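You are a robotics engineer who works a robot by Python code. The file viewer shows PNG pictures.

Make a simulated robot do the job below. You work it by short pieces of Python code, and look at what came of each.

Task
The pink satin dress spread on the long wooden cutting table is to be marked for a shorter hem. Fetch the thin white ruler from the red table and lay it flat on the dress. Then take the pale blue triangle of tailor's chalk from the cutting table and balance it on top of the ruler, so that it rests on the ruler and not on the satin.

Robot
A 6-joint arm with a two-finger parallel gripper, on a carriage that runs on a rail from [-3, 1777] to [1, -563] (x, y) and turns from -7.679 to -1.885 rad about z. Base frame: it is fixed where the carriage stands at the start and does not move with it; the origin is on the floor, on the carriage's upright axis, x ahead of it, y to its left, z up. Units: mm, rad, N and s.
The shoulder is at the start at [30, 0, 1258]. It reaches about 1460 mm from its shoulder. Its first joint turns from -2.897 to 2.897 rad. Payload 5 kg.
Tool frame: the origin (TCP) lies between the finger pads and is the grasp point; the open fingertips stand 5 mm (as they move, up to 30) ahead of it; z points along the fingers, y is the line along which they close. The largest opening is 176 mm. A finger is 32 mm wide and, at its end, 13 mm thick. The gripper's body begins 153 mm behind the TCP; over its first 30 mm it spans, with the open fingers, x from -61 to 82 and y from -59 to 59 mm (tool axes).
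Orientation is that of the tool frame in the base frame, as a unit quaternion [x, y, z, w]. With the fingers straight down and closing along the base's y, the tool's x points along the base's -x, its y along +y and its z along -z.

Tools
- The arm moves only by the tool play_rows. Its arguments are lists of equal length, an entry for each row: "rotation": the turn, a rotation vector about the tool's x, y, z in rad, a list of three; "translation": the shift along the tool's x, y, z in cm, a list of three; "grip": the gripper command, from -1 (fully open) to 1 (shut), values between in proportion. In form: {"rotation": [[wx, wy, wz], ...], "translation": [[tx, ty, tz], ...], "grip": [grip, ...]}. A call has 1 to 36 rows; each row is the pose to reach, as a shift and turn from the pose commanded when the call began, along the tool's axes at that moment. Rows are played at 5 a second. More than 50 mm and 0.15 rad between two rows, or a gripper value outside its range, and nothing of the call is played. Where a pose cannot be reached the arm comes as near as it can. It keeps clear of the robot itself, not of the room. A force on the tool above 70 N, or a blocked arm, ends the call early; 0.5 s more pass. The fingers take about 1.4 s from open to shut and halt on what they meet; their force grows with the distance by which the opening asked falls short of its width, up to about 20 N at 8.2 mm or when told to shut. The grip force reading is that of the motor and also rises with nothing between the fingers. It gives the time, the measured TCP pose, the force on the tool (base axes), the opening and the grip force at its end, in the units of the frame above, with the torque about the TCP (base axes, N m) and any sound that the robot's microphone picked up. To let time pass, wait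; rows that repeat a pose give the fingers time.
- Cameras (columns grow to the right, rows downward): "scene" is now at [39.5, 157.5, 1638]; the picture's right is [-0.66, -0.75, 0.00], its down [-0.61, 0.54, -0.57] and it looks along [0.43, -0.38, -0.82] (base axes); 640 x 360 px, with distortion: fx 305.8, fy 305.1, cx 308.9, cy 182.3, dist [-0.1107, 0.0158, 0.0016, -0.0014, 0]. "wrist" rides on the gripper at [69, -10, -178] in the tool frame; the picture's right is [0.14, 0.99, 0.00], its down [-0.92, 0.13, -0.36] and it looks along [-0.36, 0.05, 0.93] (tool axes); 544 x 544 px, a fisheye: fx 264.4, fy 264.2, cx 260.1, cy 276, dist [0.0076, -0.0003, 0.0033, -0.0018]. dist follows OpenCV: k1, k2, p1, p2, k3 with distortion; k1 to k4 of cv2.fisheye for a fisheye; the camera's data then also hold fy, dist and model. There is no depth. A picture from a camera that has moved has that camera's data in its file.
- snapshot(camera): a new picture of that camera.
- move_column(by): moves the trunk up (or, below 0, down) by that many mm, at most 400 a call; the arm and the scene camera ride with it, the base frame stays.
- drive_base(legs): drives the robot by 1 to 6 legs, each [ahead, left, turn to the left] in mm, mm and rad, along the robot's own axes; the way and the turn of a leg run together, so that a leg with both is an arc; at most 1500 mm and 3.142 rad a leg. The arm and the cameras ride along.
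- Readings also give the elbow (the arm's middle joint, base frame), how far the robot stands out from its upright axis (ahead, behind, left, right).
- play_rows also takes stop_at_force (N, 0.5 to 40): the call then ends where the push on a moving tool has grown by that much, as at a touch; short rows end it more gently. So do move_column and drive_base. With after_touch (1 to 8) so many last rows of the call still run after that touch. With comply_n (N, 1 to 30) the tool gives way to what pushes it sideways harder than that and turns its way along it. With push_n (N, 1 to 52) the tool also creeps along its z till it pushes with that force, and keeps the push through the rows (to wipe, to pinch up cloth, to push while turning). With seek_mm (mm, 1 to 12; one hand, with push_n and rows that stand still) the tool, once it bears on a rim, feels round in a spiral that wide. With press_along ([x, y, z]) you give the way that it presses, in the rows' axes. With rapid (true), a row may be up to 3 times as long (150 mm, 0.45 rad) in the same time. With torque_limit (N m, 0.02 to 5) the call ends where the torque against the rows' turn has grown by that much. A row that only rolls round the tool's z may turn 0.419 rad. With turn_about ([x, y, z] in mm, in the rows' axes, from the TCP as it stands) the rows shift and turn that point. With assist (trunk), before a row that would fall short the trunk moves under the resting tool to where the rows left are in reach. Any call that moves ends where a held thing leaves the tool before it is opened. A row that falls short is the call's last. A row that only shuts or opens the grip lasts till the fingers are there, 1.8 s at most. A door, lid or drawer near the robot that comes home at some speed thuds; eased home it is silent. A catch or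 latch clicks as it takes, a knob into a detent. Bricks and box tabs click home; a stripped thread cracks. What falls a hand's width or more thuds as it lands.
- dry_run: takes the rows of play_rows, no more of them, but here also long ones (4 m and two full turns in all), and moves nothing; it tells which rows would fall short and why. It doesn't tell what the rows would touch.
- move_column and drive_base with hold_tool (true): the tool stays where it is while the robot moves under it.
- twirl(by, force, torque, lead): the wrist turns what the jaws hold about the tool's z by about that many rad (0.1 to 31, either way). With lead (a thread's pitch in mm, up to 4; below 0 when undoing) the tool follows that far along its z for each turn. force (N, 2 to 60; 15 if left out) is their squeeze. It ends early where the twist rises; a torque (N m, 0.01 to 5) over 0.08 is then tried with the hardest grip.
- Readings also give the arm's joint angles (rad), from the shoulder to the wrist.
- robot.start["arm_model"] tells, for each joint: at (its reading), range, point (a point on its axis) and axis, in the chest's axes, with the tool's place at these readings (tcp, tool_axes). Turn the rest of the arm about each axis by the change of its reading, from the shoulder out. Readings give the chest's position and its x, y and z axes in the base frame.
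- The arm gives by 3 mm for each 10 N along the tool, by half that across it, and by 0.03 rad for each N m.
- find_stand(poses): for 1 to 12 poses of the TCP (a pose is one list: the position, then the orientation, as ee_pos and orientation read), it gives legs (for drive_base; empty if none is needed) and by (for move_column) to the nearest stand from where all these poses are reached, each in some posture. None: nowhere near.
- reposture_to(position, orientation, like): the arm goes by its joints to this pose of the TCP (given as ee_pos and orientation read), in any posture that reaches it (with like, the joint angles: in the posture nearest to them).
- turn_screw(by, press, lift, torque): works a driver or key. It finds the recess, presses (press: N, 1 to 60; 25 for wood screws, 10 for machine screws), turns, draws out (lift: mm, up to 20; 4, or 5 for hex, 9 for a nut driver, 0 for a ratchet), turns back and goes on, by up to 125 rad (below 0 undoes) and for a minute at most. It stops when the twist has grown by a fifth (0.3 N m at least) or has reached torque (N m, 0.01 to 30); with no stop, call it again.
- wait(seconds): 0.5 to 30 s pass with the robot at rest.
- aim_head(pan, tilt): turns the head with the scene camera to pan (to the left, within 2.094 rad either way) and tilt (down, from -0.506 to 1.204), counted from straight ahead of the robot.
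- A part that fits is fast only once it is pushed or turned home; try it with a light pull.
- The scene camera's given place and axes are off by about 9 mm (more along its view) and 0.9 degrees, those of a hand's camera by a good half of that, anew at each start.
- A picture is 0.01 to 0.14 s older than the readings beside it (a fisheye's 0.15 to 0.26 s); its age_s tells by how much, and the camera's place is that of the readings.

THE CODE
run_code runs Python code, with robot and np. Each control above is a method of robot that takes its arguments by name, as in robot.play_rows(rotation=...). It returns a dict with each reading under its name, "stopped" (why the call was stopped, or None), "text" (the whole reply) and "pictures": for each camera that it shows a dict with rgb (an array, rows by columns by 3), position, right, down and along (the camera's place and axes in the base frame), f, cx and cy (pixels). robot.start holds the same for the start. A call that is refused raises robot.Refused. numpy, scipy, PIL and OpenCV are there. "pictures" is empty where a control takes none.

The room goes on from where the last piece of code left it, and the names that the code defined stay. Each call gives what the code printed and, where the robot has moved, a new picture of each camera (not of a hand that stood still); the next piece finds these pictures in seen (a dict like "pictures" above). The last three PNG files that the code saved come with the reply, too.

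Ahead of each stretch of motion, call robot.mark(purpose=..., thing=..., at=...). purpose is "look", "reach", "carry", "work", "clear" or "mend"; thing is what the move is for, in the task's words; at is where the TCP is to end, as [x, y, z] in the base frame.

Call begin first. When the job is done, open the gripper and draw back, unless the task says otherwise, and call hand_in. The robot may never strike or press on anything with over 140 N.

Request:
begin()

```text
The code runs in /workdir/runs/start0.
clock: 0.0
ee_pos: [25.6, -654.8, 1044.5]
orientation: [0.0, 1.0, -0.001, -0.001]
contact_force: [-1.3, 0.0, -0.3]
wrist_torque: [0.01, 0.02, 0.0]
finger_gap: 175.9
grasp_force: 0.0
joint angles: [1.578, 0.588, 0.0, 2.073, 0.0, 0.48, -1.578]
elbow: [28.9, -398.1, 1774.7]
trunk travel left (down, up): [-225.0, 125.0]
robot x, y, heading: [0.3, -1.3, 0.002]
stands out: [247.0, 247.0, 2007.0, 793.0]
chest position: [0.1, 0.9, 1257.9]
chest axes: [[1.0, 0.0, 0.0], [0.0, 1.0, 0.0], [0.0, 0.0, 1.0]]
head pan, tilt: [-0.723, 0.96]
at 0 s; pictures: scene, wrist
```

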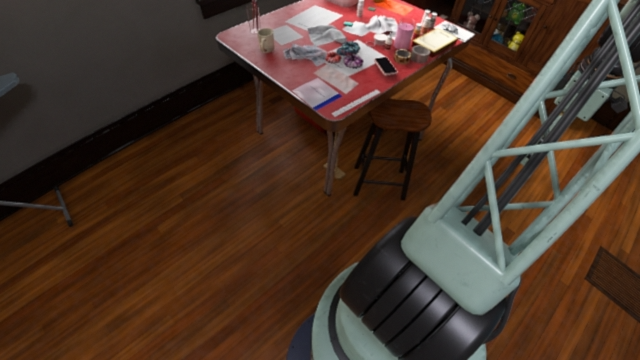

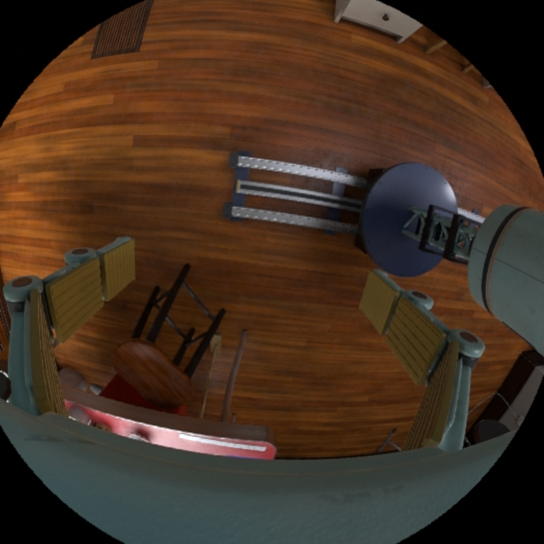

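```python
import numpy as np, cv2
from PIL import Image
s=robot.start
for k,v in s.items():
    if k!='pictures': print(k,v)
for c,p in s['pictures'].items():
    print(c,{k:v for k,v in p.items() if k!='rgb'})
im=s['pictures']['scene']['rgb']
Image.fromarray(im[0:200,200:500]).resize((1500,1000),Image.LANCZOS).save('a.png')
print([m for m in dir(robot) if not m.startswith('_')])
```

```text
stopped None
text clock: 0.0
ee_pos: [25.6, -654.8, 1044.5]
orientation: [0.0, 1.0, -0.001, -0.001]
contact_force: [-1.3, 0.0, -0.3]
wrist_torque: [0.01, 0.02, 0.0]
finger_gap: 175.9
grasp_force: 0.0
joint angles: [1.578, 0.588, 0.0, 2.073, 0.0, 0.48, -1.578]
elbow: [28.9, -398.1, 1774.7]
trunk travel left (down, up): [-225.0, 125.0]
robot x, y, heading: [0.3, -1.3, 0.002]
stands out: [247.0, 247.0, 2007.0, 793.0]
chest position: [0.1, 0.9, 1257.9]
chest axes: [[1.0, 0.0, 0.0], [0.0, 1.0, 0.0], [0.0, 0.0, 1.0]]
head pan, tilt: [-0.723, 0.96]
clock 0.0
ee_pos [25.6, -654.8, 1044.5]
orientation [0.0, 1.0, -0.001, -0.001]
contact_force [-1.3, 0.0, -0.3]
wrist_torque [0.01, 0.02, 0.0]
finger_gap 175.9
grasp_force 0.0
joint angles [1.578, 0.588, 0.0, 2.073, 0.0, 0.48, -1.578]
elbow [28.9, -398.1, 1774.7]
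trunk travel left (down, up) [-225.0, 125.0]
robot x, y, heading [0.3, -1.3, 0.002]
stands out [247.0, 247.0, 2007.0, 793.0]
chest position [0.1, 0.9, 1257.9]
chest axes [[1.0, 0.0, 0.0], [0.0, 1.0, 0.0], [0.0, 0.0, 1.0]]
head pan, tilt [-0.723, 0.96]
arm_model {'at': [1.5776, 0.58783, 0.0, 2.07397, -0.00017, 0.47997, -1.57743], 'range': [[-2.86234, 2.86234], [-1.46608, 2.05949], [0.0, 0.0], [0.03491, 2.56563], [-2.86234, 2.86234], [-2.00713, 2.00713], [-3.00197, 3.00197]], 'point': [[30.0, 0.0, -178.0], [30.0, 0.0, 0.0], [29.3, -108.1, 162.2], [27.3, -397.7, 515.6], [26.6, -507.1, 402.9], [25.6, -654.8, 119.1], [25.6, -654.8, 49.1]], 'axis': [[0.0, 0.0, -1.0], [1.0, -0.0067, 0.0], [0.0, 0.0, 0.0], [1.0, -0.0067, 0.0], [-0.0031, -0.4617, -0.887], [1.0, -0.0066, -0.0001], [-0.0001, 0.0, -1.0]], 'slides': [False, False, False, False, False, False, False], 'tcp': [25.6, -654.7, -213.9], 'tool_axes': [[-1.0, -0.0001, 0.0001], [-0.0001, 1.0, 0.0], [-0.0001, 0.0, -1.0]]}
scene {'position': array([  39.5,  157.5, 1638. ]), 'right': array([-0.6619, -0.7496,  0.    ]), 'down': array([-0.6144,  0.5425, -0.5729]), 'along': array([ 0.4295, -0.3792, -0.8196]), 'f': 305.8, 'cx': 308.9, 'cy': 182.3, 'fy': 305.1, 'dist': array([-0.1107,  0.0158,  0.0016, -0.0014,  0.    ]), 'model': 'radial', 'age_s': 0.103}
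wrist {'position': array([ -45.4, -663.8, 1222.4]), 'right': array([-1.388e-01,  9.903e-01, -6.000e-04]), 'down': array([0.9227, 0.1294, 0.363 ]), 'along': array([ 0.3597,  0.0499, -0.9317]), 'f': 264.4, 'cx': 260.1, 'cy': 276.0, 'fy': 264.2, 'dist': array([ 0.0076, -0.0003,  0.0033, -0.0018]), 'model': 'fisheye', 'age_s': 0.231}
['Refused', 'start']
at 0 s; pictures: a.png
```

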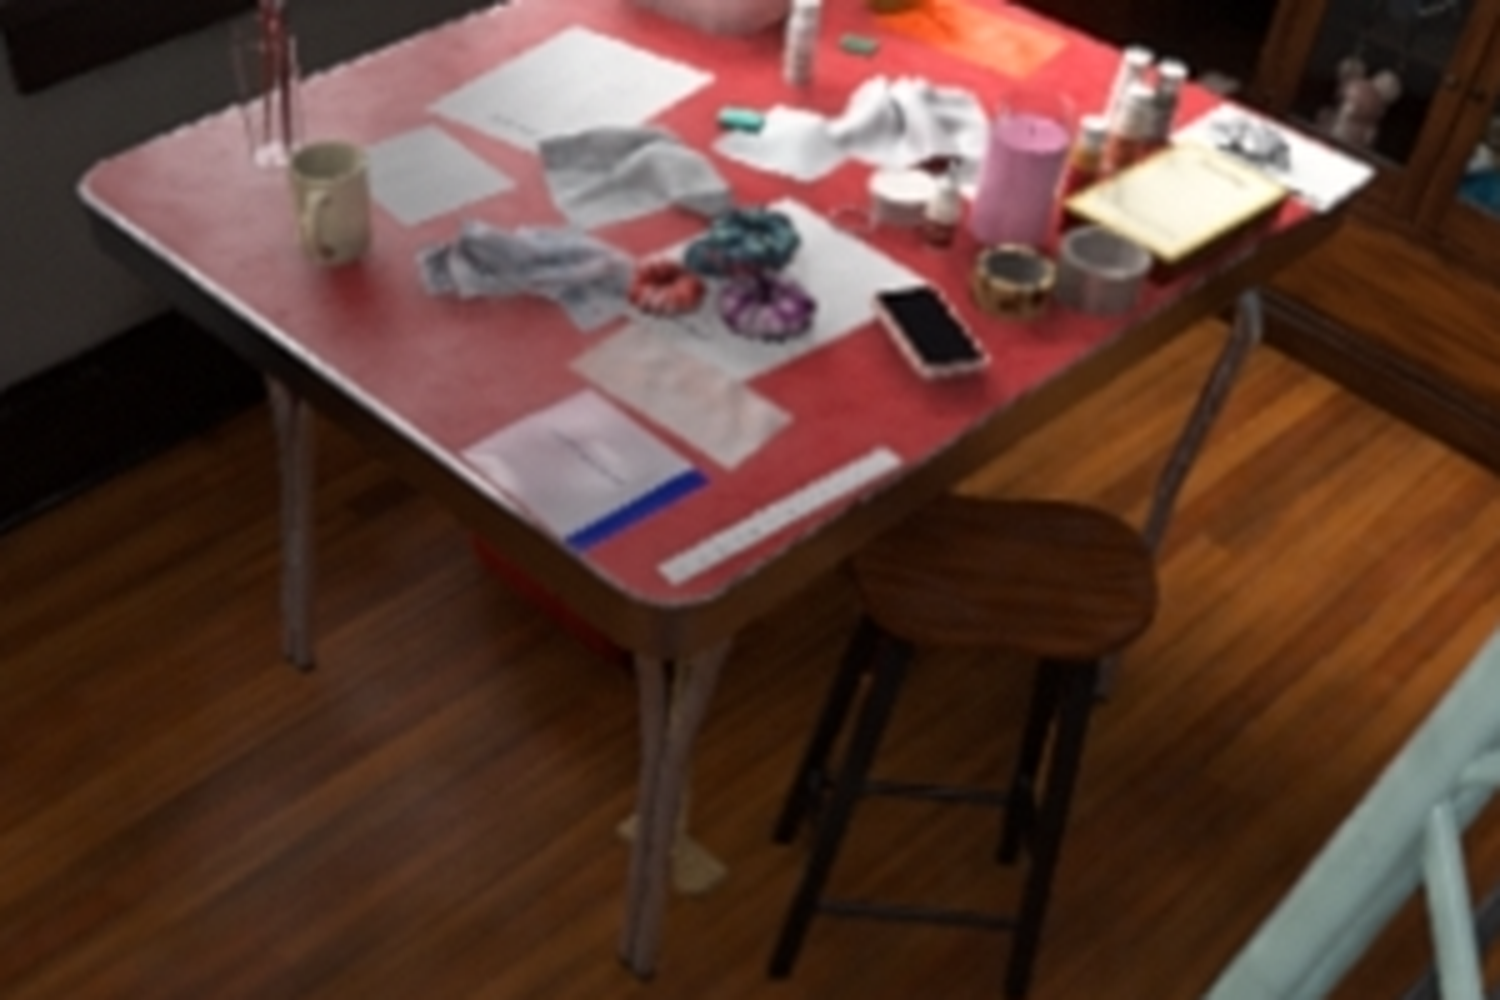

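```python
from scipy.spatial.transform import Rotation as R
def K(p): return np.array([[p['f'],0,p['cx']],[0,p.get('fy',p['f']),p['cy']],[0,0,1.]])
def axes(p): return np.array([p['right'],p['down'],p['along']],float).T
def ray(p,uv):
    uv=np.array(uv,float).reshape(-1,1,2)
    if p['model']=='fisheye':
        xd=(uv[:,0,0]-p['cx'])/p['f']; yd=(uv[:,0,1]-p['cy'])/p['fy']
        td=np.hypot(xd,yd); t=td.copy(); k=p['dist']
        for i in range(30): t=td/(1+k[0]*t**2+k[1]*t**4+k[2]*t**6+k[3]*t**8)
        d=np.c_[np.sin(t)*xd/np.maximum(td,1e-9),np.sin(t)*yd/np.maximum(td,1e-9),np.cos(t)]
    else:
        n=cv2.undistortPointsIter(uv,K(p),np.array(p['dist']),None,None,(3,100,1e-9)).reshape(-1,2)
        d=np.c_[n,np.ones(len(n))]; d/=np.linalg.norm(d,axis=1)[:,None]
    return d@axes(p).T
def onz(p,uv,z):
    d=ray(p,uv); o=np.array(p['position'],float)
    return o+d*((z-o[2])/d[:,2])[:,None]
def proj(p,P):
    P=np.array(P,float).reshape(-1,3); c=(P-p['position'])@axes(p)
    if p['model']=='fisheye':
        r=np.hypot(c[:,0],c[:,1]); t=np.arctan2(r,c[:,2]); k=p['dist']
        td=t*(1+k[0]*t**2+k[1]*t**4+k[2]*t**6+k[3]*t**8)
        return np.c_[p['cx']+p['f']*td*c[:,0]/r,p['cy']+p['fy']*td*c[:,1]/r]
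    return cv2.projectPoints(c,np.zeros(3),np.zeros(3),K(p),np.array(p['dist']))[0].reshape(-1,2)
def tri(obs):
    A=np.zeros((3,3));b=np.zeros(3)
    for p,uv in obs:
        d=ray(p,uv)[0];M=np.eye(3)-np.outer(d,d);A+=M;b+=M@p['position']
    X=np.linalg.solve(A,b)
    return X,[float(np.linalg.norm(np.cross(X-p['position'],ray(p,uv)[0]))) for p,uv in obs]
def crop(p,x0,y0,x1,y1,s,name,gain=1,step=10):
    im=p['rgb'][y0:y1,x0:x1]
    im=np.clip((im/255.)**(1/gain)*255,0,255).astype(np.uint8)
    im=cv2.resize(im,None,fx=s,fy=s,interpolation=cv2.INTER_CUBIC)
    for x in range(-(-x0//step)*step,x1,step):
        X=int((x-x0+.5)*s); cv2.line(im,(X,0),(X,8),(0,255,0),1); cv2.putText(im,str(x),(X-12,20),0,.4,(0,255,0),1)
    for y in range(-(-y0//step)*step,y1,step):
        Y=int((y-y0+.5)*s); cv2.line(im,(0,Y),(8,Y),(0,255,0),1); cv2.putText(im,str(y),(10,Y+4),0,.4,(0,255,0),1)
    Image.fromarray(im).save(name)
np.set_printoptions(precision=1,suppress=True)
S0=s['pictures']['scene'];W0=s['pictures']['wrist']
crop(S0,310,75,400,135,14,'a.png')
crop(W0,160,410,290,470,10,'b.png')
robot.mark(purpose='look',thing='pink satin dress on the cutting table',at=[25.6,-654.8,1044.5])
r=robot.aim_head(pan=1.45,tilt=0.55)
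print(r['text'])
```

```text
clock: 2.5
ee_pos: [25.5, -654.8, 1044.6]
orientation: [0.0, 1.0, -0.001, -0.001]
contact_force: [0.7, 0.2, -0.6]
wrist_torque: [0.0, -0.02, 0.01]
finger_gap: 175.9
grasp_force: 0.0
joint angles: [1.578, 0.588, 0.0, 2.073, 0.0, 0.48, -1.578]
elbow: [28.9, -398.1, 1774.7]
trunk travel left (down, up): [-225.0, 125.0]
robot x, y, heading: [0.3, -1.3, 0.002]
stands out: [247.0, 247.0, 2007.0, 793.0]
chest position: [0.1, 0.9, 1257.9]
chest axes: [[1.0, 0.0, 0.0], [0.0, 1.0, 0.0], [0.0, 0.0, 1.0]]
head pan, tilt: [1.45, 0.55]
at 2 s; pictures: scene, wrist, a.png, b.png
```

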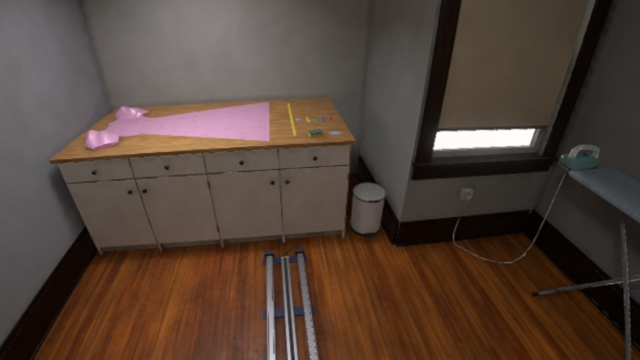

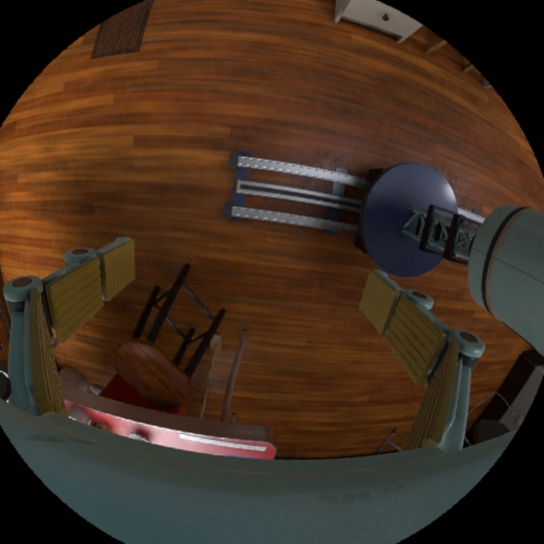

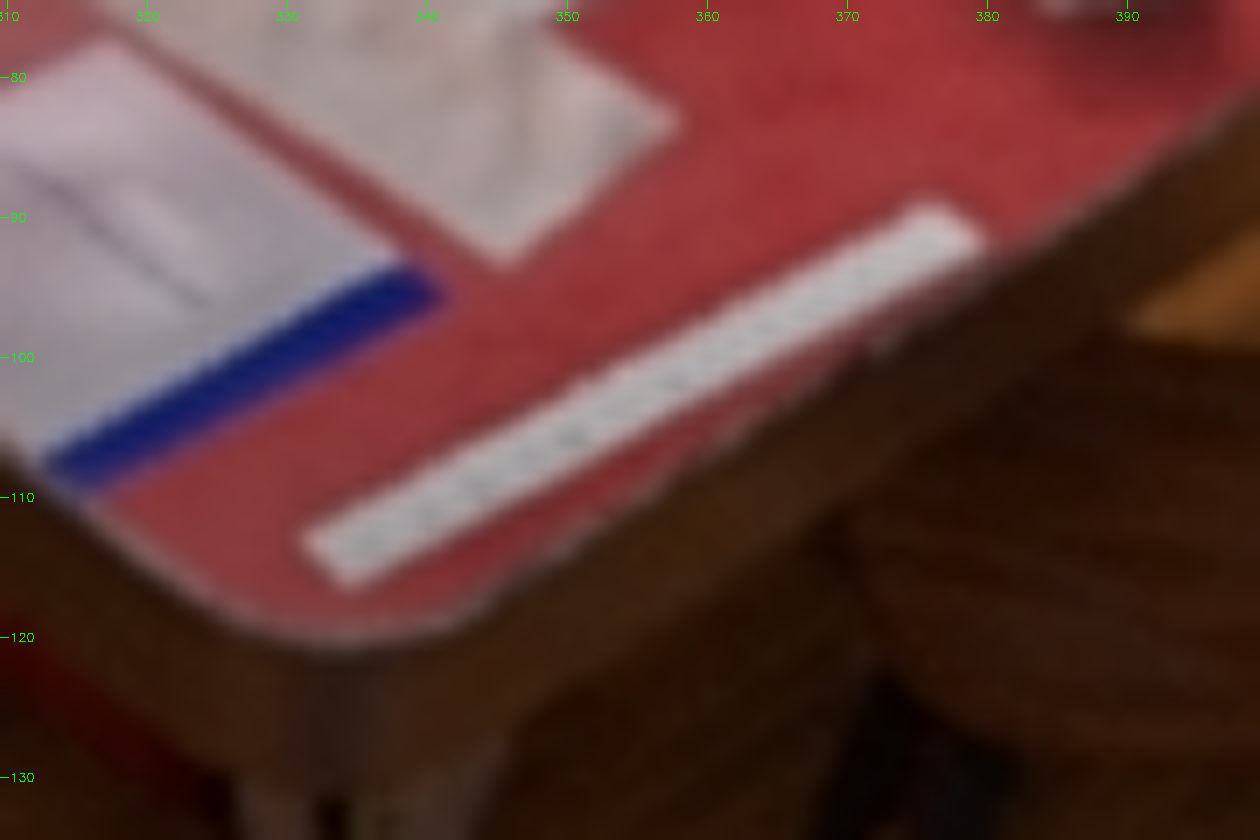

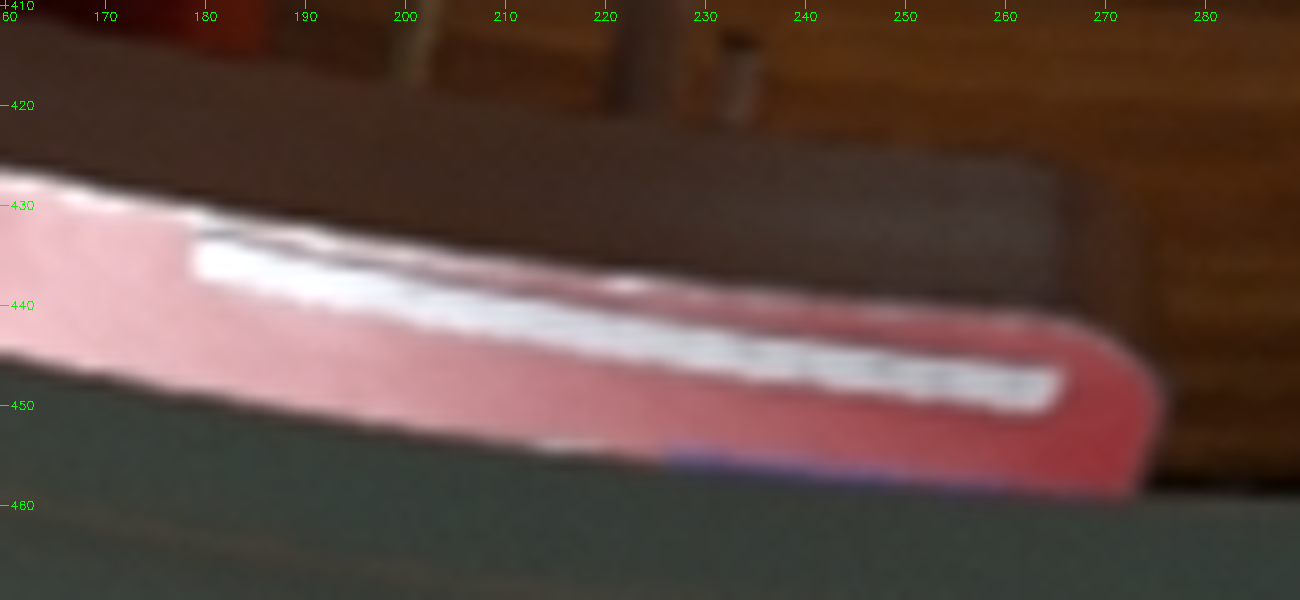

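```python
S1=seen['scene']
print({k:v for k,v in S1.items() if k!='rgb'})
for a,b in [((330.7,113.1),(264,451)),((334.5,116.8),(266,446.3)),((380,91.8),(179,433.3)),((376,88.6),(178.5,437.3))]:
    print(tri([(S0,a),(W0,b)]))
print(onz(S0,[(328,195),(259,133)],0))
print(onz(S1,[(343,236),(100,253)],0))
for z in (850,900,950): print(z,onz(S1,[(356,139),(51,160),(330,97),(298,119),(270,102),(270,140)],z))
crop(S1,250,90,370,150,11,'a.png')
```

```text
{'position': array([  -7.9,  310. , 1675.6]), 'right': array([ 1. , -0.1,  0. ]), 'down': array([-0.1, -0.5, -0.9]), 'along': array([ 0.1,  0.8, -0.5]), 'f': 305.8, 'cx': 308.9, 'cy': 182.3, 'fy': 305.1, 'dist': array([-0.1,  0. ,  0. , -0. ,  0. ]), 'model': 'radial', 'age_s': 0.085}
(array([ 700.2, -546.8,  769.3]), [1.6065065063152966, 1.6059900389578066])
(array([ 675.1, -544.6,  766.8]), [1.199534749639252, 1.1988432808170069])
(array([ 653.2, -807.1,  773.6]), [0.7681671551042986, 0.7660589139794213])
(array([ 680.1, -811.1,  772.4]), [0.18610284241264788, 0.1763126032646284])
[[ 743.6 -626.     0. ]
 [1478.2 -619.2    0. ]]
[[  495.9  2158.1     0. ]
 [-1455.4  2160.      0. ]]
850 [[  538.5  2172.2   850. ]
 [-1469.3  2129.7   850. ]
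 [  547.7  3206.1   850. ]
 [  183.   2613.1   850. ]
 [  -32.7  3108.8   850. ]
 [  -40.8  2223.6   850. ]]
900 [[  505.4  2059.4   900. ]
 [-1380.8  2019.5   900. ]
 [  514.1  3030.7   900. ]
 [  171.4  2473.7   900. ]
 [  -31.2  2939.3   900. ]
 [  -38.8  2107.7   900. ]]
950 [[  472.3  1946.6   950. ]
 [-1292.3  1909.3   950. ]
 [  480.4  2855.3   950. ]
 [  159.8  2334.2   950. ]
 [  -29.7  2769.8   950. ]
 [  -36.8  1991.8   950. ]]
at 2 s; pictures: a.png
```

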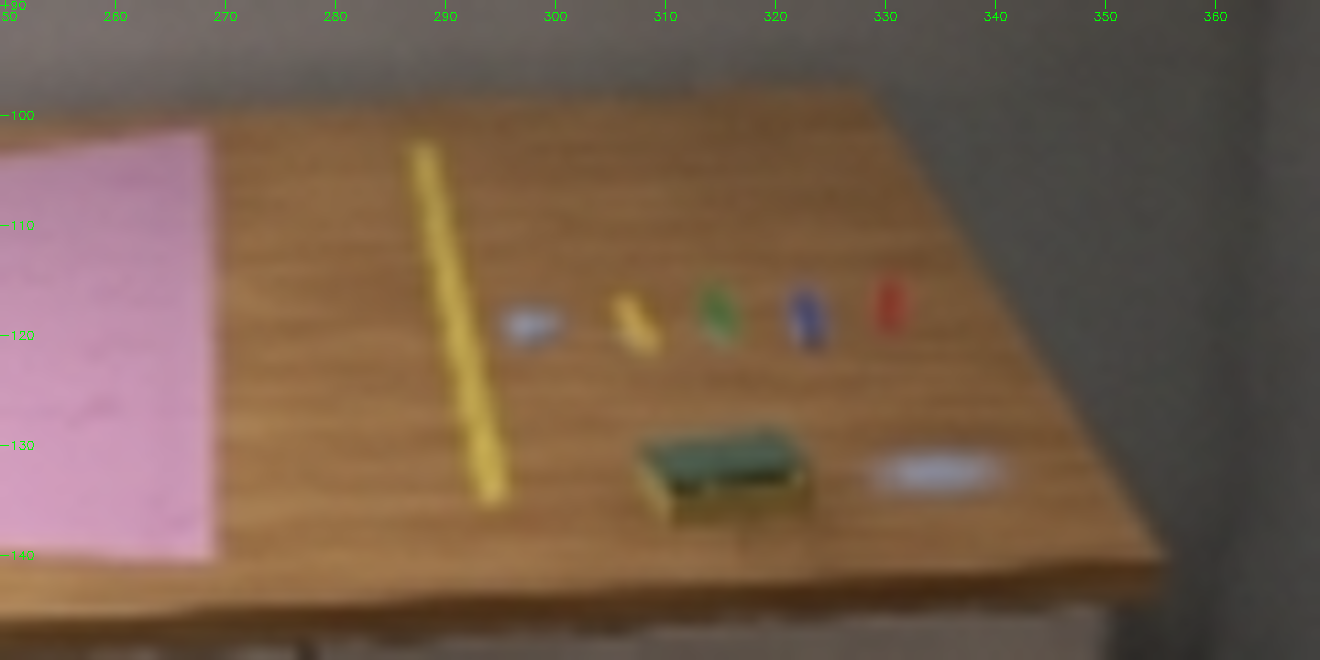

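```python
last=r
def Rdown(xang):
    x=np.array([np.cos(xang),np.sin(xang),0]);z=np.array([0,0,-1.]);return R.from_matrix(np.c_[x,np.cross(z,x),z])
def g_of(gap): return float(np.clip(1-gap/88.,-1,1))
G=-1.0
def rows_from(poses,grips):
    p0=np.array(last['ee_pos']);R0=R.from_quat(last['orientation'])
    return dict(rotation=[(R0.inv()*q).as_rotvec().tolist() for p,q in poses],translation=[(R0.inv().apply(np.array(p)-p0)/10).tolist() for p,q in poses],grip=[float(g) for g in grips])
def plan(p1,R1=None,g1=None,n=None,via=None,v=40,w=0.12):
    p0=np.array(last['ee_pos']);R0=R.from_quat(last['orientation']);p1=np.array(p1,float)
    if R1 is None:R1=R0
    if g1 is None:g1=G
    rv=(R0.inv()*R1).as_rotvec()
    cp=[p0]+[np.array(x,float) for x in (via or [])]+[p1]
    def bez(t):
        c=list(cp)
        while len(c)>1:c=[a+(b-a)*t for a,b in zip(c,c[1:])]
        return c[0]
    T=np.linspace(0,1,400);P=np.array([bez(t) for t in T]);L=np.r_[0,np.cumsum(np.linalg.norm(np.diff(P,axis=0),axis=1))]
    if n is None:n=int(min(36,max(3,np.ceil(1.5*L[-1]/v),np.ceil(1.5*np.linalg.norm(rv)/w))))
    u=np.arange(1,n+1)/n;u=3*u**2-2*u**3
    poses=[(bez(np.interp(a*L[-1],L,T)) if L[-1]>0 else p1,R0*R.from_rotvec(rv*a)) for a in u]
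    return rows_from(poses,[G+(g1-G)*a for a in u])
def show(r):
    print({k:r.get(k) for k in ['stopped','clock','ee_pos','orientation','contact_force','wrist_torque','finger_gap','grasp_force','joint angles']})
    for l in r['text'].split('\n'):
        if l.split(':')[0] not in robot.start: print('  >',l)
def play(rows,**kw):
    global last,G
    last=robot.play_rows(**rows,**kw);G=rows['grip'][-1];show(last);return last
ang=np.arctan2(263,21)
rows=plan([677,-677,900],Rdown(ang),g_of(56),via=[[480,-670,1040]])
print(len(rows['grip']),robot.dry_run(**rows)['text'])
robot.mark(purpose='look',thing='thin white ruler',at=last['ee_pos'])
last=robot.aim_head(pan=-0.6,tilt=0.8)
robot.mark(purpose='reach',thing='thin white ruler',at=[677,-677,900])
play(rows);
```

```text
26 every row is in reach
{'stopped': None, 'clock': 10.4, 'ee_pos': [678.6, -677.6, 900.9], 'orientation': [0.733, 0.68, 0.003, -0.001], 'contact_force': [0.5, 0.0, -0.5], 'wrist_torque': [-0.02, -0.01, 0.0], 'finger_gap': 57.7, 'grasp_force': 0.0, 'joint angles': [0.81, 1.042, 0.0, 1.349, 0.007, 0.754, 0.831]}
  > joints allow a turn about the tool's z of: [2.094, -3.84]
at 10 s; pictures: scene, wrist
```

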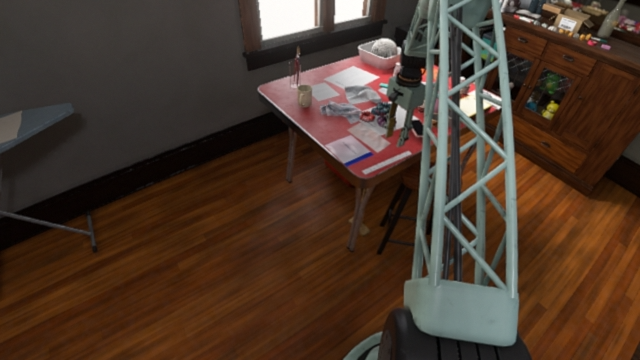

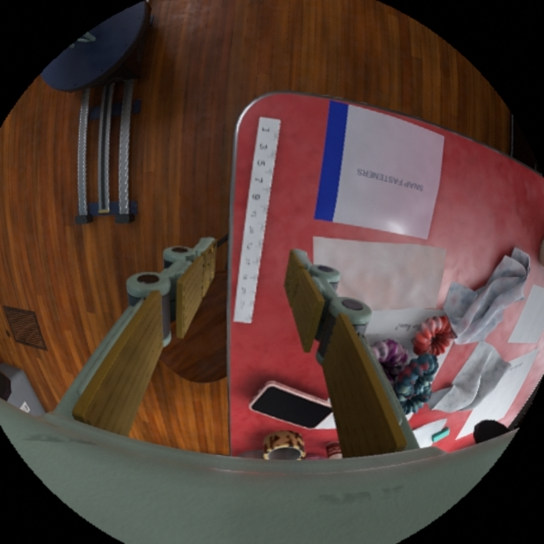

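```python
W2=robot.snapshot(camera='wrist')['pictures']['wrist'];S2=seen['scene']
crop(W2,225,100,305,160,14,'a.png')
crop(W2,185,225,325,335,9,'b.png',gain=1.3)
crop(S2,345,110,425,185,13,'c.png')
print(W2['position'])
```

```text
[ 671.8 -607.9 1079. ]
at 10 s; pictures: a.png, b.png, c.png
```

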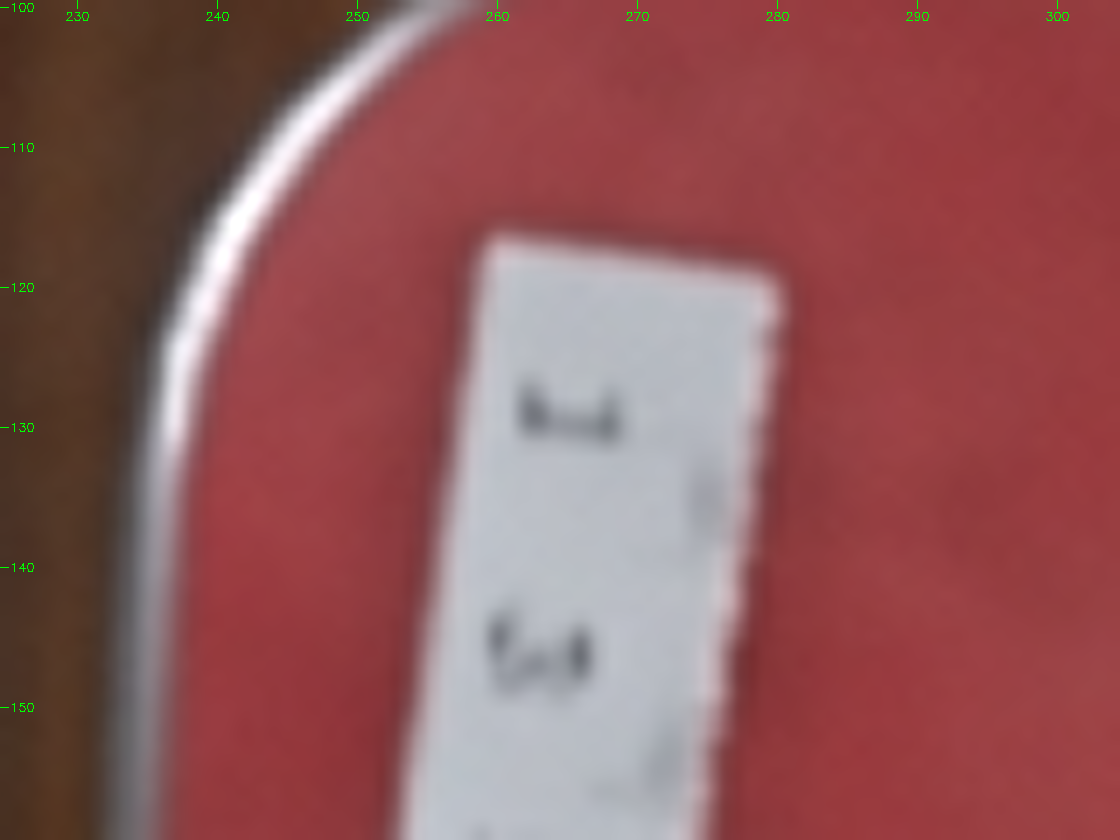

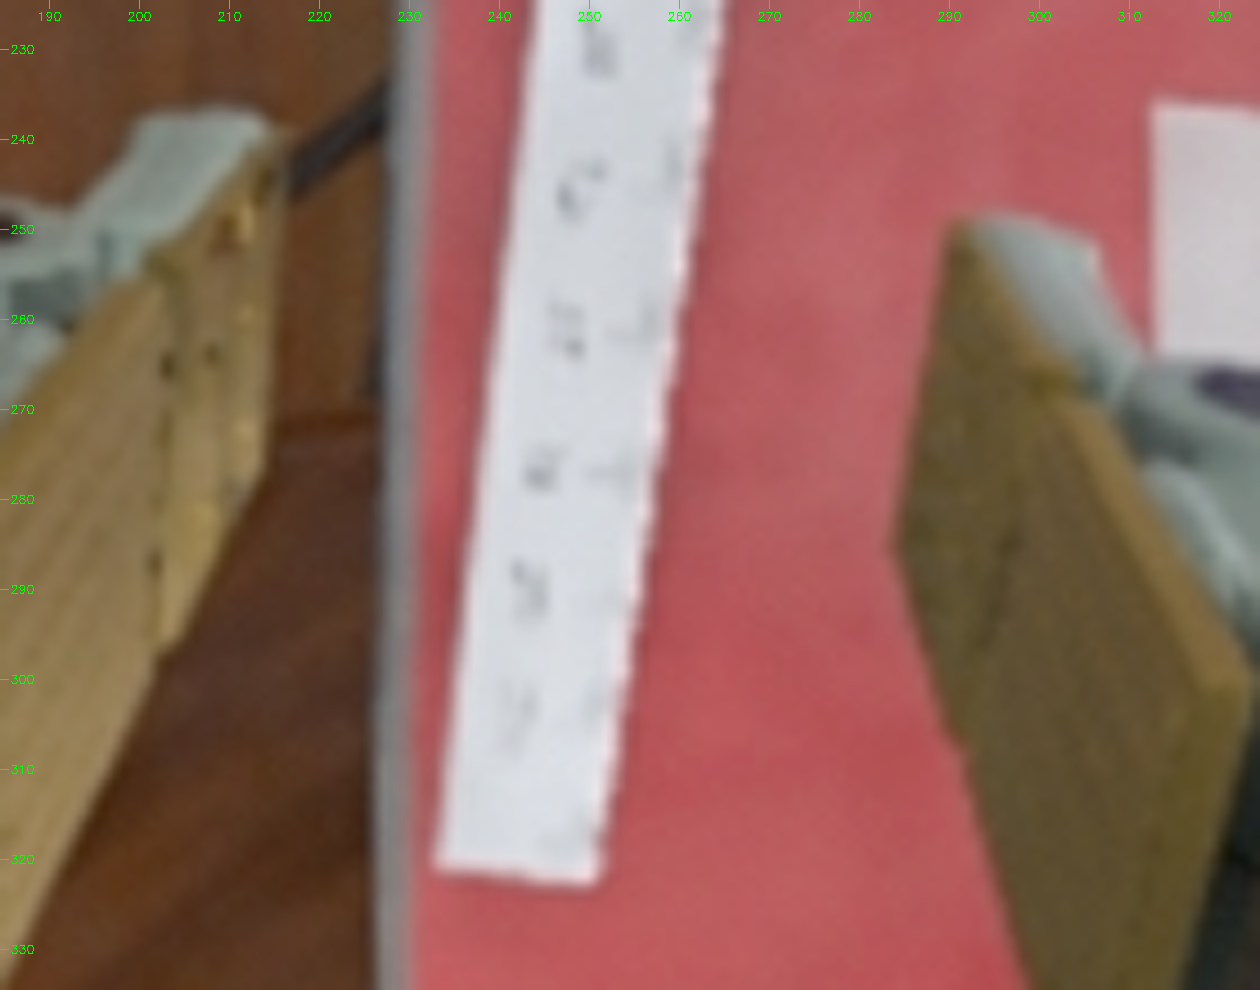

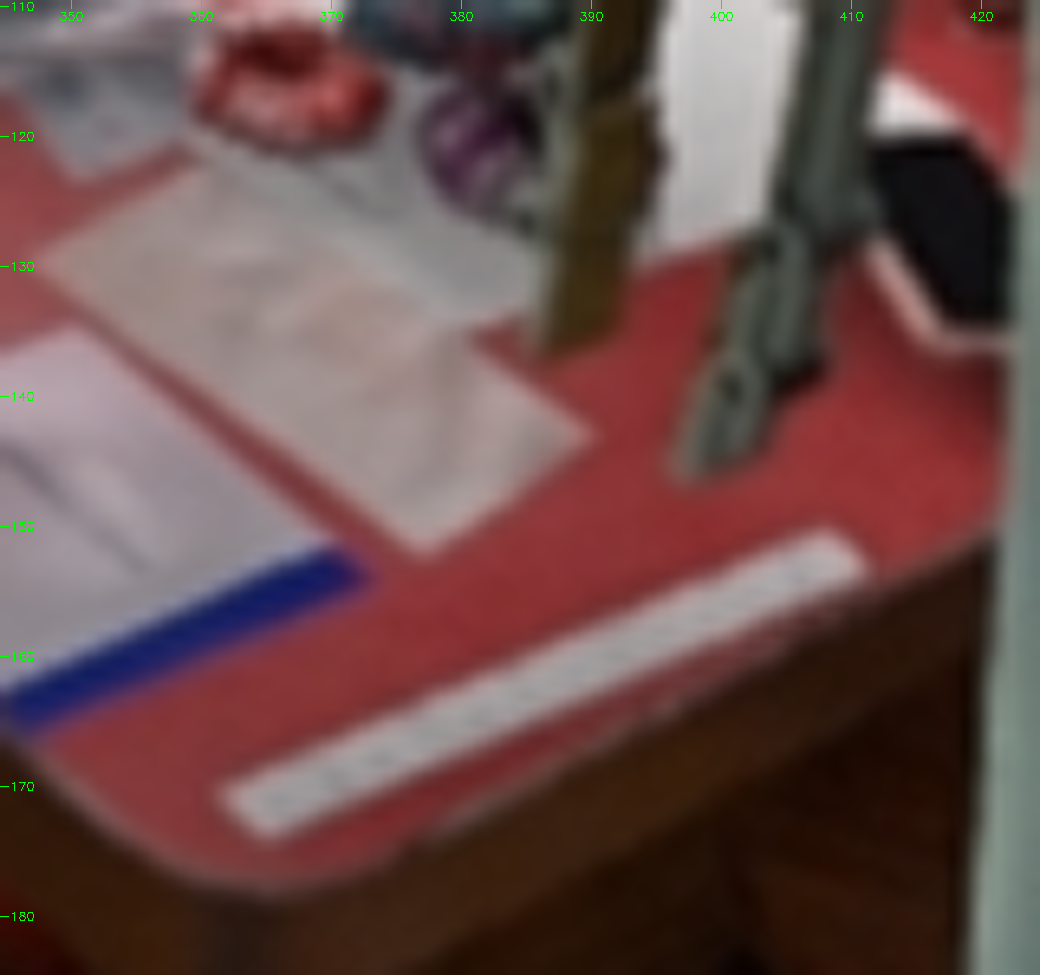

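```python
cs0=[(330.7,113.1),(334.5,116.8),(380,91.8),(376,88.6)]
cw0=[(264,451),(266,446.3),(179,433.3),(178.5,437.3)]
cw2=[(280.6,119.1),(259,116.2),(232.8,321.2),(251.3,323)]
cs2=[(361,170.6),(365,174.3),(411.8,153.5),(408.2,150)]
for i in range(4):
    print(tri([(W0,cw0[i]),(W2,cw2[i])]),tri([(S2,cs2[i]),(W2,cw2[i])]))
def totool(P,r=None):
    r=r or last
    return R.from_quat(r['orientation']).inv().apply(np.array(P)-np.array(r['ee_pos']))
for z in (760,770):
    P=onz(W2,cw2,z);print(P,P.mean(0),totool(P))
Rt=R.from_quat(last['orientation'])
tips=[(216.6,239.3),(214,276.5),(290,249),(283.3,285.5)]
d=Rt.inv().apply(ray(W2,tips));o=totool(W2['position']);print(o)
for z in (20,25,30): print(z,o+d*((z-o[2])/d[:,2])[:,None])
print(onz(W2,[(228,230),(232,230),(226,320),(232.5,160),(236,160)],768))
```

```text
(array([ 690.3, -543.1,  778.4]), [6.1032662763307775, 6.103276513433828]) (array([ 689.8, -536.9,  777.8]), [0.4899848790147364, 0.49110403402191743])
(array([ 666.4, -540.6,  775. ]), [6.063599078782387, 6.063600632667467]) (array([ 665. , -535.8,  777.3]), [1.530511170451438, 1.5309031780766496])
(array([ 648.1, -800.2,  773.2]), [7.322216297907478, 7.322554482642539]) (array([ 645.1, -793.8,  778.4]), [4.983411439103007, 4.983597342094008])
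(array([ 673.5, -803.1,  771.7]), [8.10837796702712, 8.108765710562386]) (array([ 669.1, -793.6,  781.9]), [6.0074036085600175, 6.0077137787620805])
[[ 691.3 -532.5  760. ]
 [ 666.  -530.8  760. ]
 [ 646.2 -799.8  760. ]
 [ 672.2 -800.8  760. ]] [ 668.9 -666.   760. ] [[ 144.9    1.4  141.7]
 [ 144.6  -24.   141.7]
 [-125.1  -23.5  140.1]
 [-124.2    2.5  140.2]]
[[ 690.7 -534.8  770. ]
 [ 666.2 -533.2  770. ]
 [ 647.  -793.7  770. ]
 [ 672.2 -794.8  770. ]] [ 669.  -664.1  770. ] [[ 142.5    1.   131.7]
 [ 142.3  -23.6  131.7]
 [-118.9  -23.2  130.2]
 [-118.1    2.1  130.2]]
[  70.   -11.5 -177.7]
20 [[ 19.3 -38.8  20. ]
 [-11.8 -38.3  20. ]
 [ 19.4  18.6  20. ]
 [-11.7  18.6  20. ]]
25 [[ 18.1 -39.5  25. ]
 [-13.8 -38.9  25. ]
 [ 18.1  19.4  25. ]
 [-13.8  19.4  25. ]]
30 [[ 16.8 -40.2  30. ]
 [-15.9 -39.6  30. ]
 [ 16.9  20.1  30. ]
 [-15.9  20.1  30. ]]
[[ 637.7 -670.1  768. ]
 [ 642.5 -669.9  768. ]
 [ 637.5 -793.8  768. ]
 [ 639.2 -586.7  768. ]
 [ 643.2 -586.6  768. ]]
at 10 s; pictures: none, as the robot has not moved
```

```python
crop(W0,85,225,155,310,11,'a.png',gain=1.4)
crop(W0,345,258,415,343,11,'b.png',gain=1.4)
a=cv2.resize(np.clip((W0['rgb']/255.)**.7*255,0,255).astype(np.uint8),None,fx=2,fy=2,interpolation=cv2.INTER_CUBIC)
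b=cv2.resize(np.clip((W2['rgb']/255.)**.7*255,0,255).astype(np.uint8),None,fx=2,fy=2,interpolation=cv2.INTER_CUBIC)
Image.fromarray(np.hstack([a,b])).save('c.png')
```

```text
at 10 s; pictures: a.png, b.png
```

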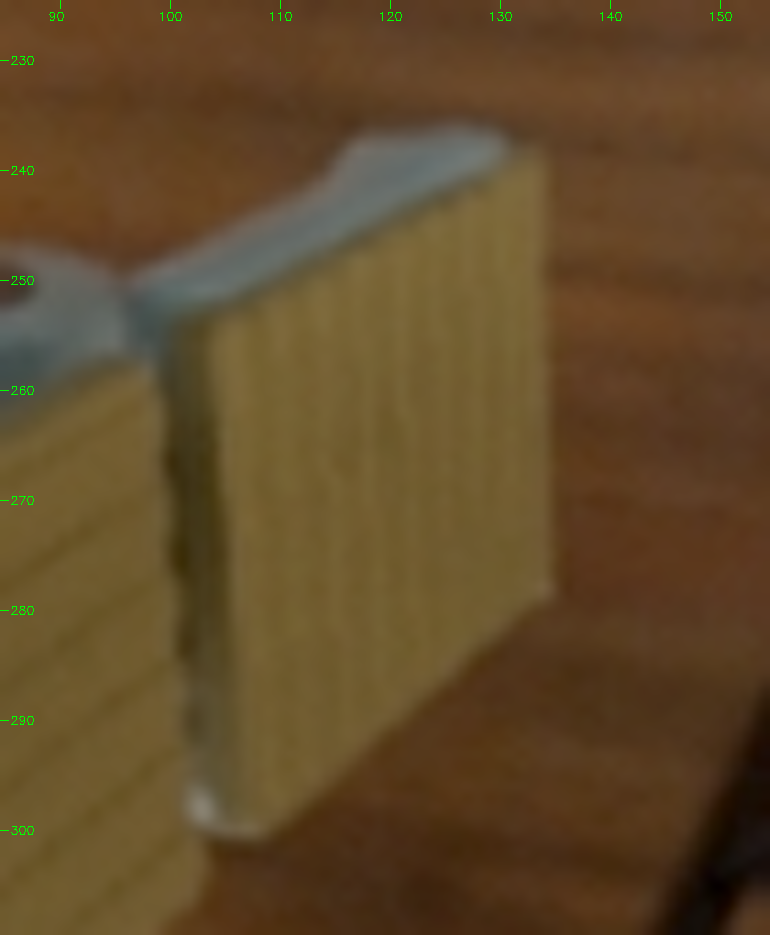

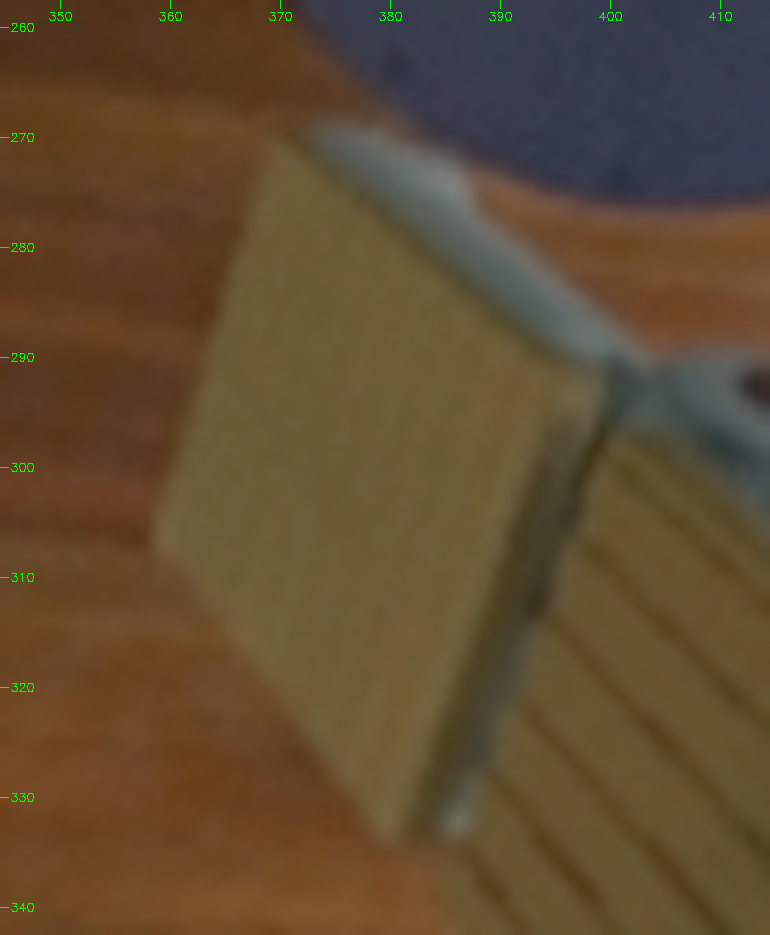

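```python
from scipy.optimize import least_squares
r0=robot.start;r2=last
def corr(p,d):
    A=axes(p);q=dict(p);q['position']=np.array(p['position'])+A@d[:3]
    B=A@R.from_rotvec(d[3:6]).as_matrix();q['right'],q['down'],q['along']=B.T;return q
def tobase(P,r): return R.from_quat(r['orientation']).apply(P)+np.array(r['ee_pos'])
tips0=[(134,238),(135,278.6),(369.3,270.2),(358.3,307)]
def tipP(gap,z,h=16): return np.array([[h,-gap/2,z],[-h,-gap/2,z],[h,gap/2,z],[-h,gap/2,z]])
def rect(x):
    c=x[:3];u=np.array([np.cos(x[3]),np.sin(x[3]),0]);v=np.array([u[1],-u[0],0]);L,W=x[4]/2,x[5]/2
    return np.array([c+L*u+W*v,c+L*u-W*v,c-L*u-W*v,c-L*u+W*v])
def res(x):
    dw,ds,ru=x[:6],x[6:12],x[12:18];P=rect(ru);o=[]
    for p,d,uv in [(W0,dw,cw0),(W2,dw,cw2),(S0,ds,cs0),(S2,ds,cs2)]: o+=list(((proj(corr(p,d),P)-uv)/.5).ravel())
    o+=list(((proj(corr(W0,dw),tobase(tipP(175.9+x[21],x[19],x[20]),r0))-tips0)/.5).ravel())
    o+=list(((proj(corr(W2,dw),tobase(tipP(57.7+x[21],x[18],x[20]),r2))-tips)/.5).ravel())
    o+=list(dw[:3]/4)+list(dw[3:]/.008)+list(ds[:3]/8)+list(ds[3:]/.013)+[(x[18]-28)/3,(x[19]-5)/1,(x[20]-16)/.5,x[21]/1]
    return np.array(o)
x0=np.r_[np.zeros(12),677,-670,770,1.49,262,25,28,5,16,0]
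f=least_squares(res,x0,x_scale='jac');np.set_printoptions(precision=3)
print(f.x);print(np.sqrt(np.diag(np.linalg.inv(f.jac.T@f.jac))));print(f.fun.round(1))
DW,DS=f.x[:6],f.x[6:12]
print(onz(corr(W2,DW),[(228,230),(232,230),(226,320),(232.5,160),(236,160)],f.x[14]-2))
```

```text
[   7.32     3.409    7.23     0.007    0.004   -0.       3.442   -1.359
   11.483   -0.006   -0.009    0.004  677.716 -667.295  760.536    1.501
  263.725   25.284   28.443    4.417   15.842    0.327]
[0.583 0.619 1.184 0.003 0.002 0.002 6.609 6.683 5.256 0.005 0.005 0.004
 0.444 0.513 2.241 0.003 1.395 0.591 1.218 0.924 0.158 0.566]
[ 0.4 -0.2  0.1  1.2 -0.2 -1.   0.7 -0.3  0.2  0.2 -0.3 -0.2  0.2 -0.3
 -0.1  0.6  0.1  0.4  0.4 -0.3  0.2  0.1  0.1  0.7  0.5 -0.1 -0.1 -0.2
 -0.3 -0.6 -0.9  0.1 -3.1  1.1 -3.4 -0.8 -3.8 -1.1 -3.8 -0.   3.9 -0.3
  2.2  0.2  3.7  0.1  3.3  0.6  1.8  0.9  1.8  0.9  0.5 -0.   0.4 -0.2
  1.4 -0.4 -0.7  0.3  0.1 -0.6 -0.3  0.3]
[[ 646.016 -673.747  758.536]
 [ 650.884 -673.495  758.536]
 [ 646.104 -798.156  758.536]
 [ 647.328 -589.359  758.536]
 [ 651.402 -589.203  758.536]]
at 10 s; pictures: none, as the robot has not moved
```

```python
def res(x):
    dw,ds,ru=x[:6],x[6:12],x[12:18];P=rect(ru);o=[]
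    for p,d,uv in [(W0,dw,cw0),(W2,dw,cw2),(S0,ds,cs0),(S2,ds,cs2)]: o+=list(((proj(corr(p,d),P)-uv)/.5).ravel())
    o+=list(((proj(corr(W0,dw),tobase(tipP(175.9+x[21],x[19],x[20])+[0,x[23],0],r0))-tips0)/.5).ravel())
    o+=list(((proj(corr(W2,dw),tobase(tipP(57.7+x[21],x[18],x[20])+[0,x[22],0],r2))-tips)/.5).ravel())
    o+=list(dw[:3]/4)+list(dw[3:]/.008)+list(ds[:3]/8)+list(ds[3:]/.013)+[(x[18]-28)/3,(x[19]-5)/1,(x[20]-16)/.5,x[21]/1,x[22]/5,x[23]/5]
    return np.array(o)
f=least_squares(res,np.r_[x0,0,0],x_scale='jac')
print(f.x);print(np.sqrt(np.diag(np.linalg.inv(f.jac.T@f.jac))));print(f.fun.round(1))
DW,DS=f.x[:6],f.x[6:12]
print(onz(corr(W2,DW),[(228,230),(232,230),(226,320),(232.5,160),(236,160)],f.x[14]-2))
for W,rr in((W0,r0),(W2,r2)): print(totool(W['position'],rr),R.from_quat(rr['orientation']).inv().apply(axes(W).T))
```

```text
[   4.162    3.132    7.553    0.007    0.009   -0.       4.488   -0.987
   11.741   -0.006   -0.009    0.004  676.231 -667.067  760.548    1.502
  263.312   25.249   28.214    4.524   15.802    0.108   -3.347   -0.4  ]
[2.305 0.649 1.182 0.003 0.004 0.002 6.662 6.685 5.255 0.005 0.005 0.004
 1.408 0.546 2.278 0.003 1.438 0.591 1.217 0.924 0.158 0.565 1.629 1.581]
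[ 0.3 -0.5 -0.   0.8 -0.5 -0.7  0.4  0.   0.3  0.1 -0.2 -0.3  0.1 -0.3
 -0.2  0.5  0.2  0.4  0.6 -0.3  0.1  0.   0.   0.6  0.5 -0.1 -0.1 -0.2
 -0.4 -0.6 -1.   0.1  0.5  1.3 -0.2 -0.3 -0.1 -0.5 -0.3  0.2  0.7 -0.6
 -1.  -0.   0.4 -0.2  0.   0.3  1.   0.8  1.9  0.9  1.1 -0.   0.6 -0.1
  1.5 -0.5 -0.7  0.3  0.1 -0.5 -0.4  0.1 -0.7 -0.1]
[[ 644.62  -673.64   758.548]
 [ 649.476 -673.384  758.548]
 [ 644.937 -797.786  758.548]
 [ 645.773 -589.409  758.548]
 [ 649.838 -589.244  758.548]]
[  71.356   -9.356 -177.739] [[ 0.139  0.99  -0.001]
 [-0.922  0.129 -0.365]
 [-0.362  0.052  0.931]]
[  70.02   -11.537 -177.73 ] [[ 0.139  0.99   0.002]
 [-0.923  0.13  -0.362]
 [-0.359  0.048  0.932]]
at 10 s; pictures: none, as the robot has not moved
```

```python
An=R.from_matrix(np.array([[.139,.990,0],[-.9225,.1295,-.3635],[-.3605,.05,.9315]]).T).as_matrix()
WN=dict(W0);WN['position']=np.array([69.3,-10,-177.8]);WN['right'],WN['down'],WN['along']=An.T
def res(x):
    dw,ds,ru=x[:6],x[6:12],x[12:18];P=rect(ru);o=[]
    n=x[22:].reshape(4,6)
    for (p,d,uv),e in zip([(W0,dw,cw0),(W2,dw,cw2),(S0,ds,cs0),(S2,ds,cs2)],n): o+=list(((proj(corr(p,d+e),P)-uv)/.4).ravel())
    o+=list(((proj(corr(WN,dw),tipP(175.9+x[21],x[19],x[20]))-tips0)/.4).ravel())
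    o+=list(((proj(corr(WN,dw),tipP(57.7+x[21],x[18],x[20]))-tips)/.4).ravel())
    o+=list(dw[:3]/4)+list(dw[3:]/.008)+list(ds[:3]/8)+list(ds[3:]/.013)+[(x[18]-28)/3,(x[19]-5)/1,(x[20]-16)/.5,x[21]/1]
    o+=list((n/[.8,.8,.8,.002,.002,.002]).ravel())
    return np.array(o)
f=least_squares(res,np.r_[x0,np.zeros(24)],x_scale='jac')
print(f.x[:22]);print(np.sqrt(np.diag(np.linalg.inv(f.jac.T@f.jac)))[:22]);print(f.fun.round(1))
DW,DS=f.x[:6],f.x[6:12]
WC=corr(WN,DW)
print(onz(WC,cw2,900.9-f.x[14]))
```

```text
[   5.62     1.364    6.38     0.005    0.01     0.       2.921   -1.352
    7.304   -0.007   -0.01     0.002  677.937 -665.764  759.758    1.502
  264.553   25.364   29.789    4.399   15.907    0.63 ]
[0.791 0.712 1.105 0.003 0.004 0.002 6.533 6.782 6.597 0.006 0.005 0.005
 1.091 1.164 2.227 0.003 1.283 0.478 1.143 0.924 0.131 0.493]
[ 0.4 -0.7 -0.   1.  -0.7 -0.7  0.4  0.2  0.3  0.2 -0.3 -0.3  0.2 -0.5
 -0.2  0.5 -0.1  0.3  0.3 -0.6  0.  -0.1 -0.1  0.6  0.7 -0.  -0.  -0.1
 -0.1 -0.4 -0.8  0.4  0.6  1.1 -0.3 -0.5  0.2 -0.9 -0.1  0.3  1.  -0.2
 -1.1  0.   0.1  0.2 -0.3  0.2  1.4  0.3  1.6  0.7  1.2  0.   0.4 -0.2
  0.9 -0.6 -0.8  0.1  0.6 -0.6 -0.2  0.6 -0.  -0.2  0.   0.3  0.1  0.2
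  0.1 -0.  -0.2  0.1  0.1  0.1  0.1  0.   0.  -0.2  0.2  0.2 -0.  -0.1
  0.1  0.2 -0.3 -0.1]
[[ 141.794   11.763  141.142]
 [ 141.435  -13.198  141.142]
 [-123.635  -11.811  141.142]
 [-122.796   13.802  141.142]]
at 10 s; pictures: none, as the robot has not moved
```

```python
RG=Rdown(1.501)
robot.mark(purpose='reach',thing='thin white ruler',at=[678.3,-667,788])
play(plan([678.3,-667,801],RG,g_of(36),n=7));r3=last
W3=robot.snapshot(camera='wrist')['pictures']['wrist']
crop(W3,200,210,310,310,10,'a.png',gain=1.2)
crop(W3,230,40,330,110,10,'b.png',gain=1.2)
crop(W3,200,310,300,380,10,'c.png',gain=1.2)
def camtool(W):
    Rm=axes(W)@An.T;return np.array(W['position'])-Rm@WN['position'],R.from_matrix(Rm)
print(camtool(W3)[0],camtool(W3)[1].as_quat(),RG.as_quat())
```

```text
{'stopped': None, 'clock': 12.2, 'ee_pos': [676.5, -665.6, 799.8], 'orientation': [0.735, 0.678, 0.0, -0.002], 'contact_force': [0.1, 0.4, -0.5], 'wrist_torque': [-0.04, 0.0, 0.03], 'finger_gap': 36.9, 'grasp_force': 0.2, 'joint angles': [0.801, 1.15, 0.0, 1.349, 0.002, 0.648, 0.848]}
  > joints allow a turn about the tool's z of: [2.094, -3.84]
[ 675.958 -665.896  800.293] [ 0.735  0.678  0.001 -0.002] [0.731 0.682 0.    0.   ]
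at 12 s; pictures: scene, wrist, a.png, b.png, c.png
```

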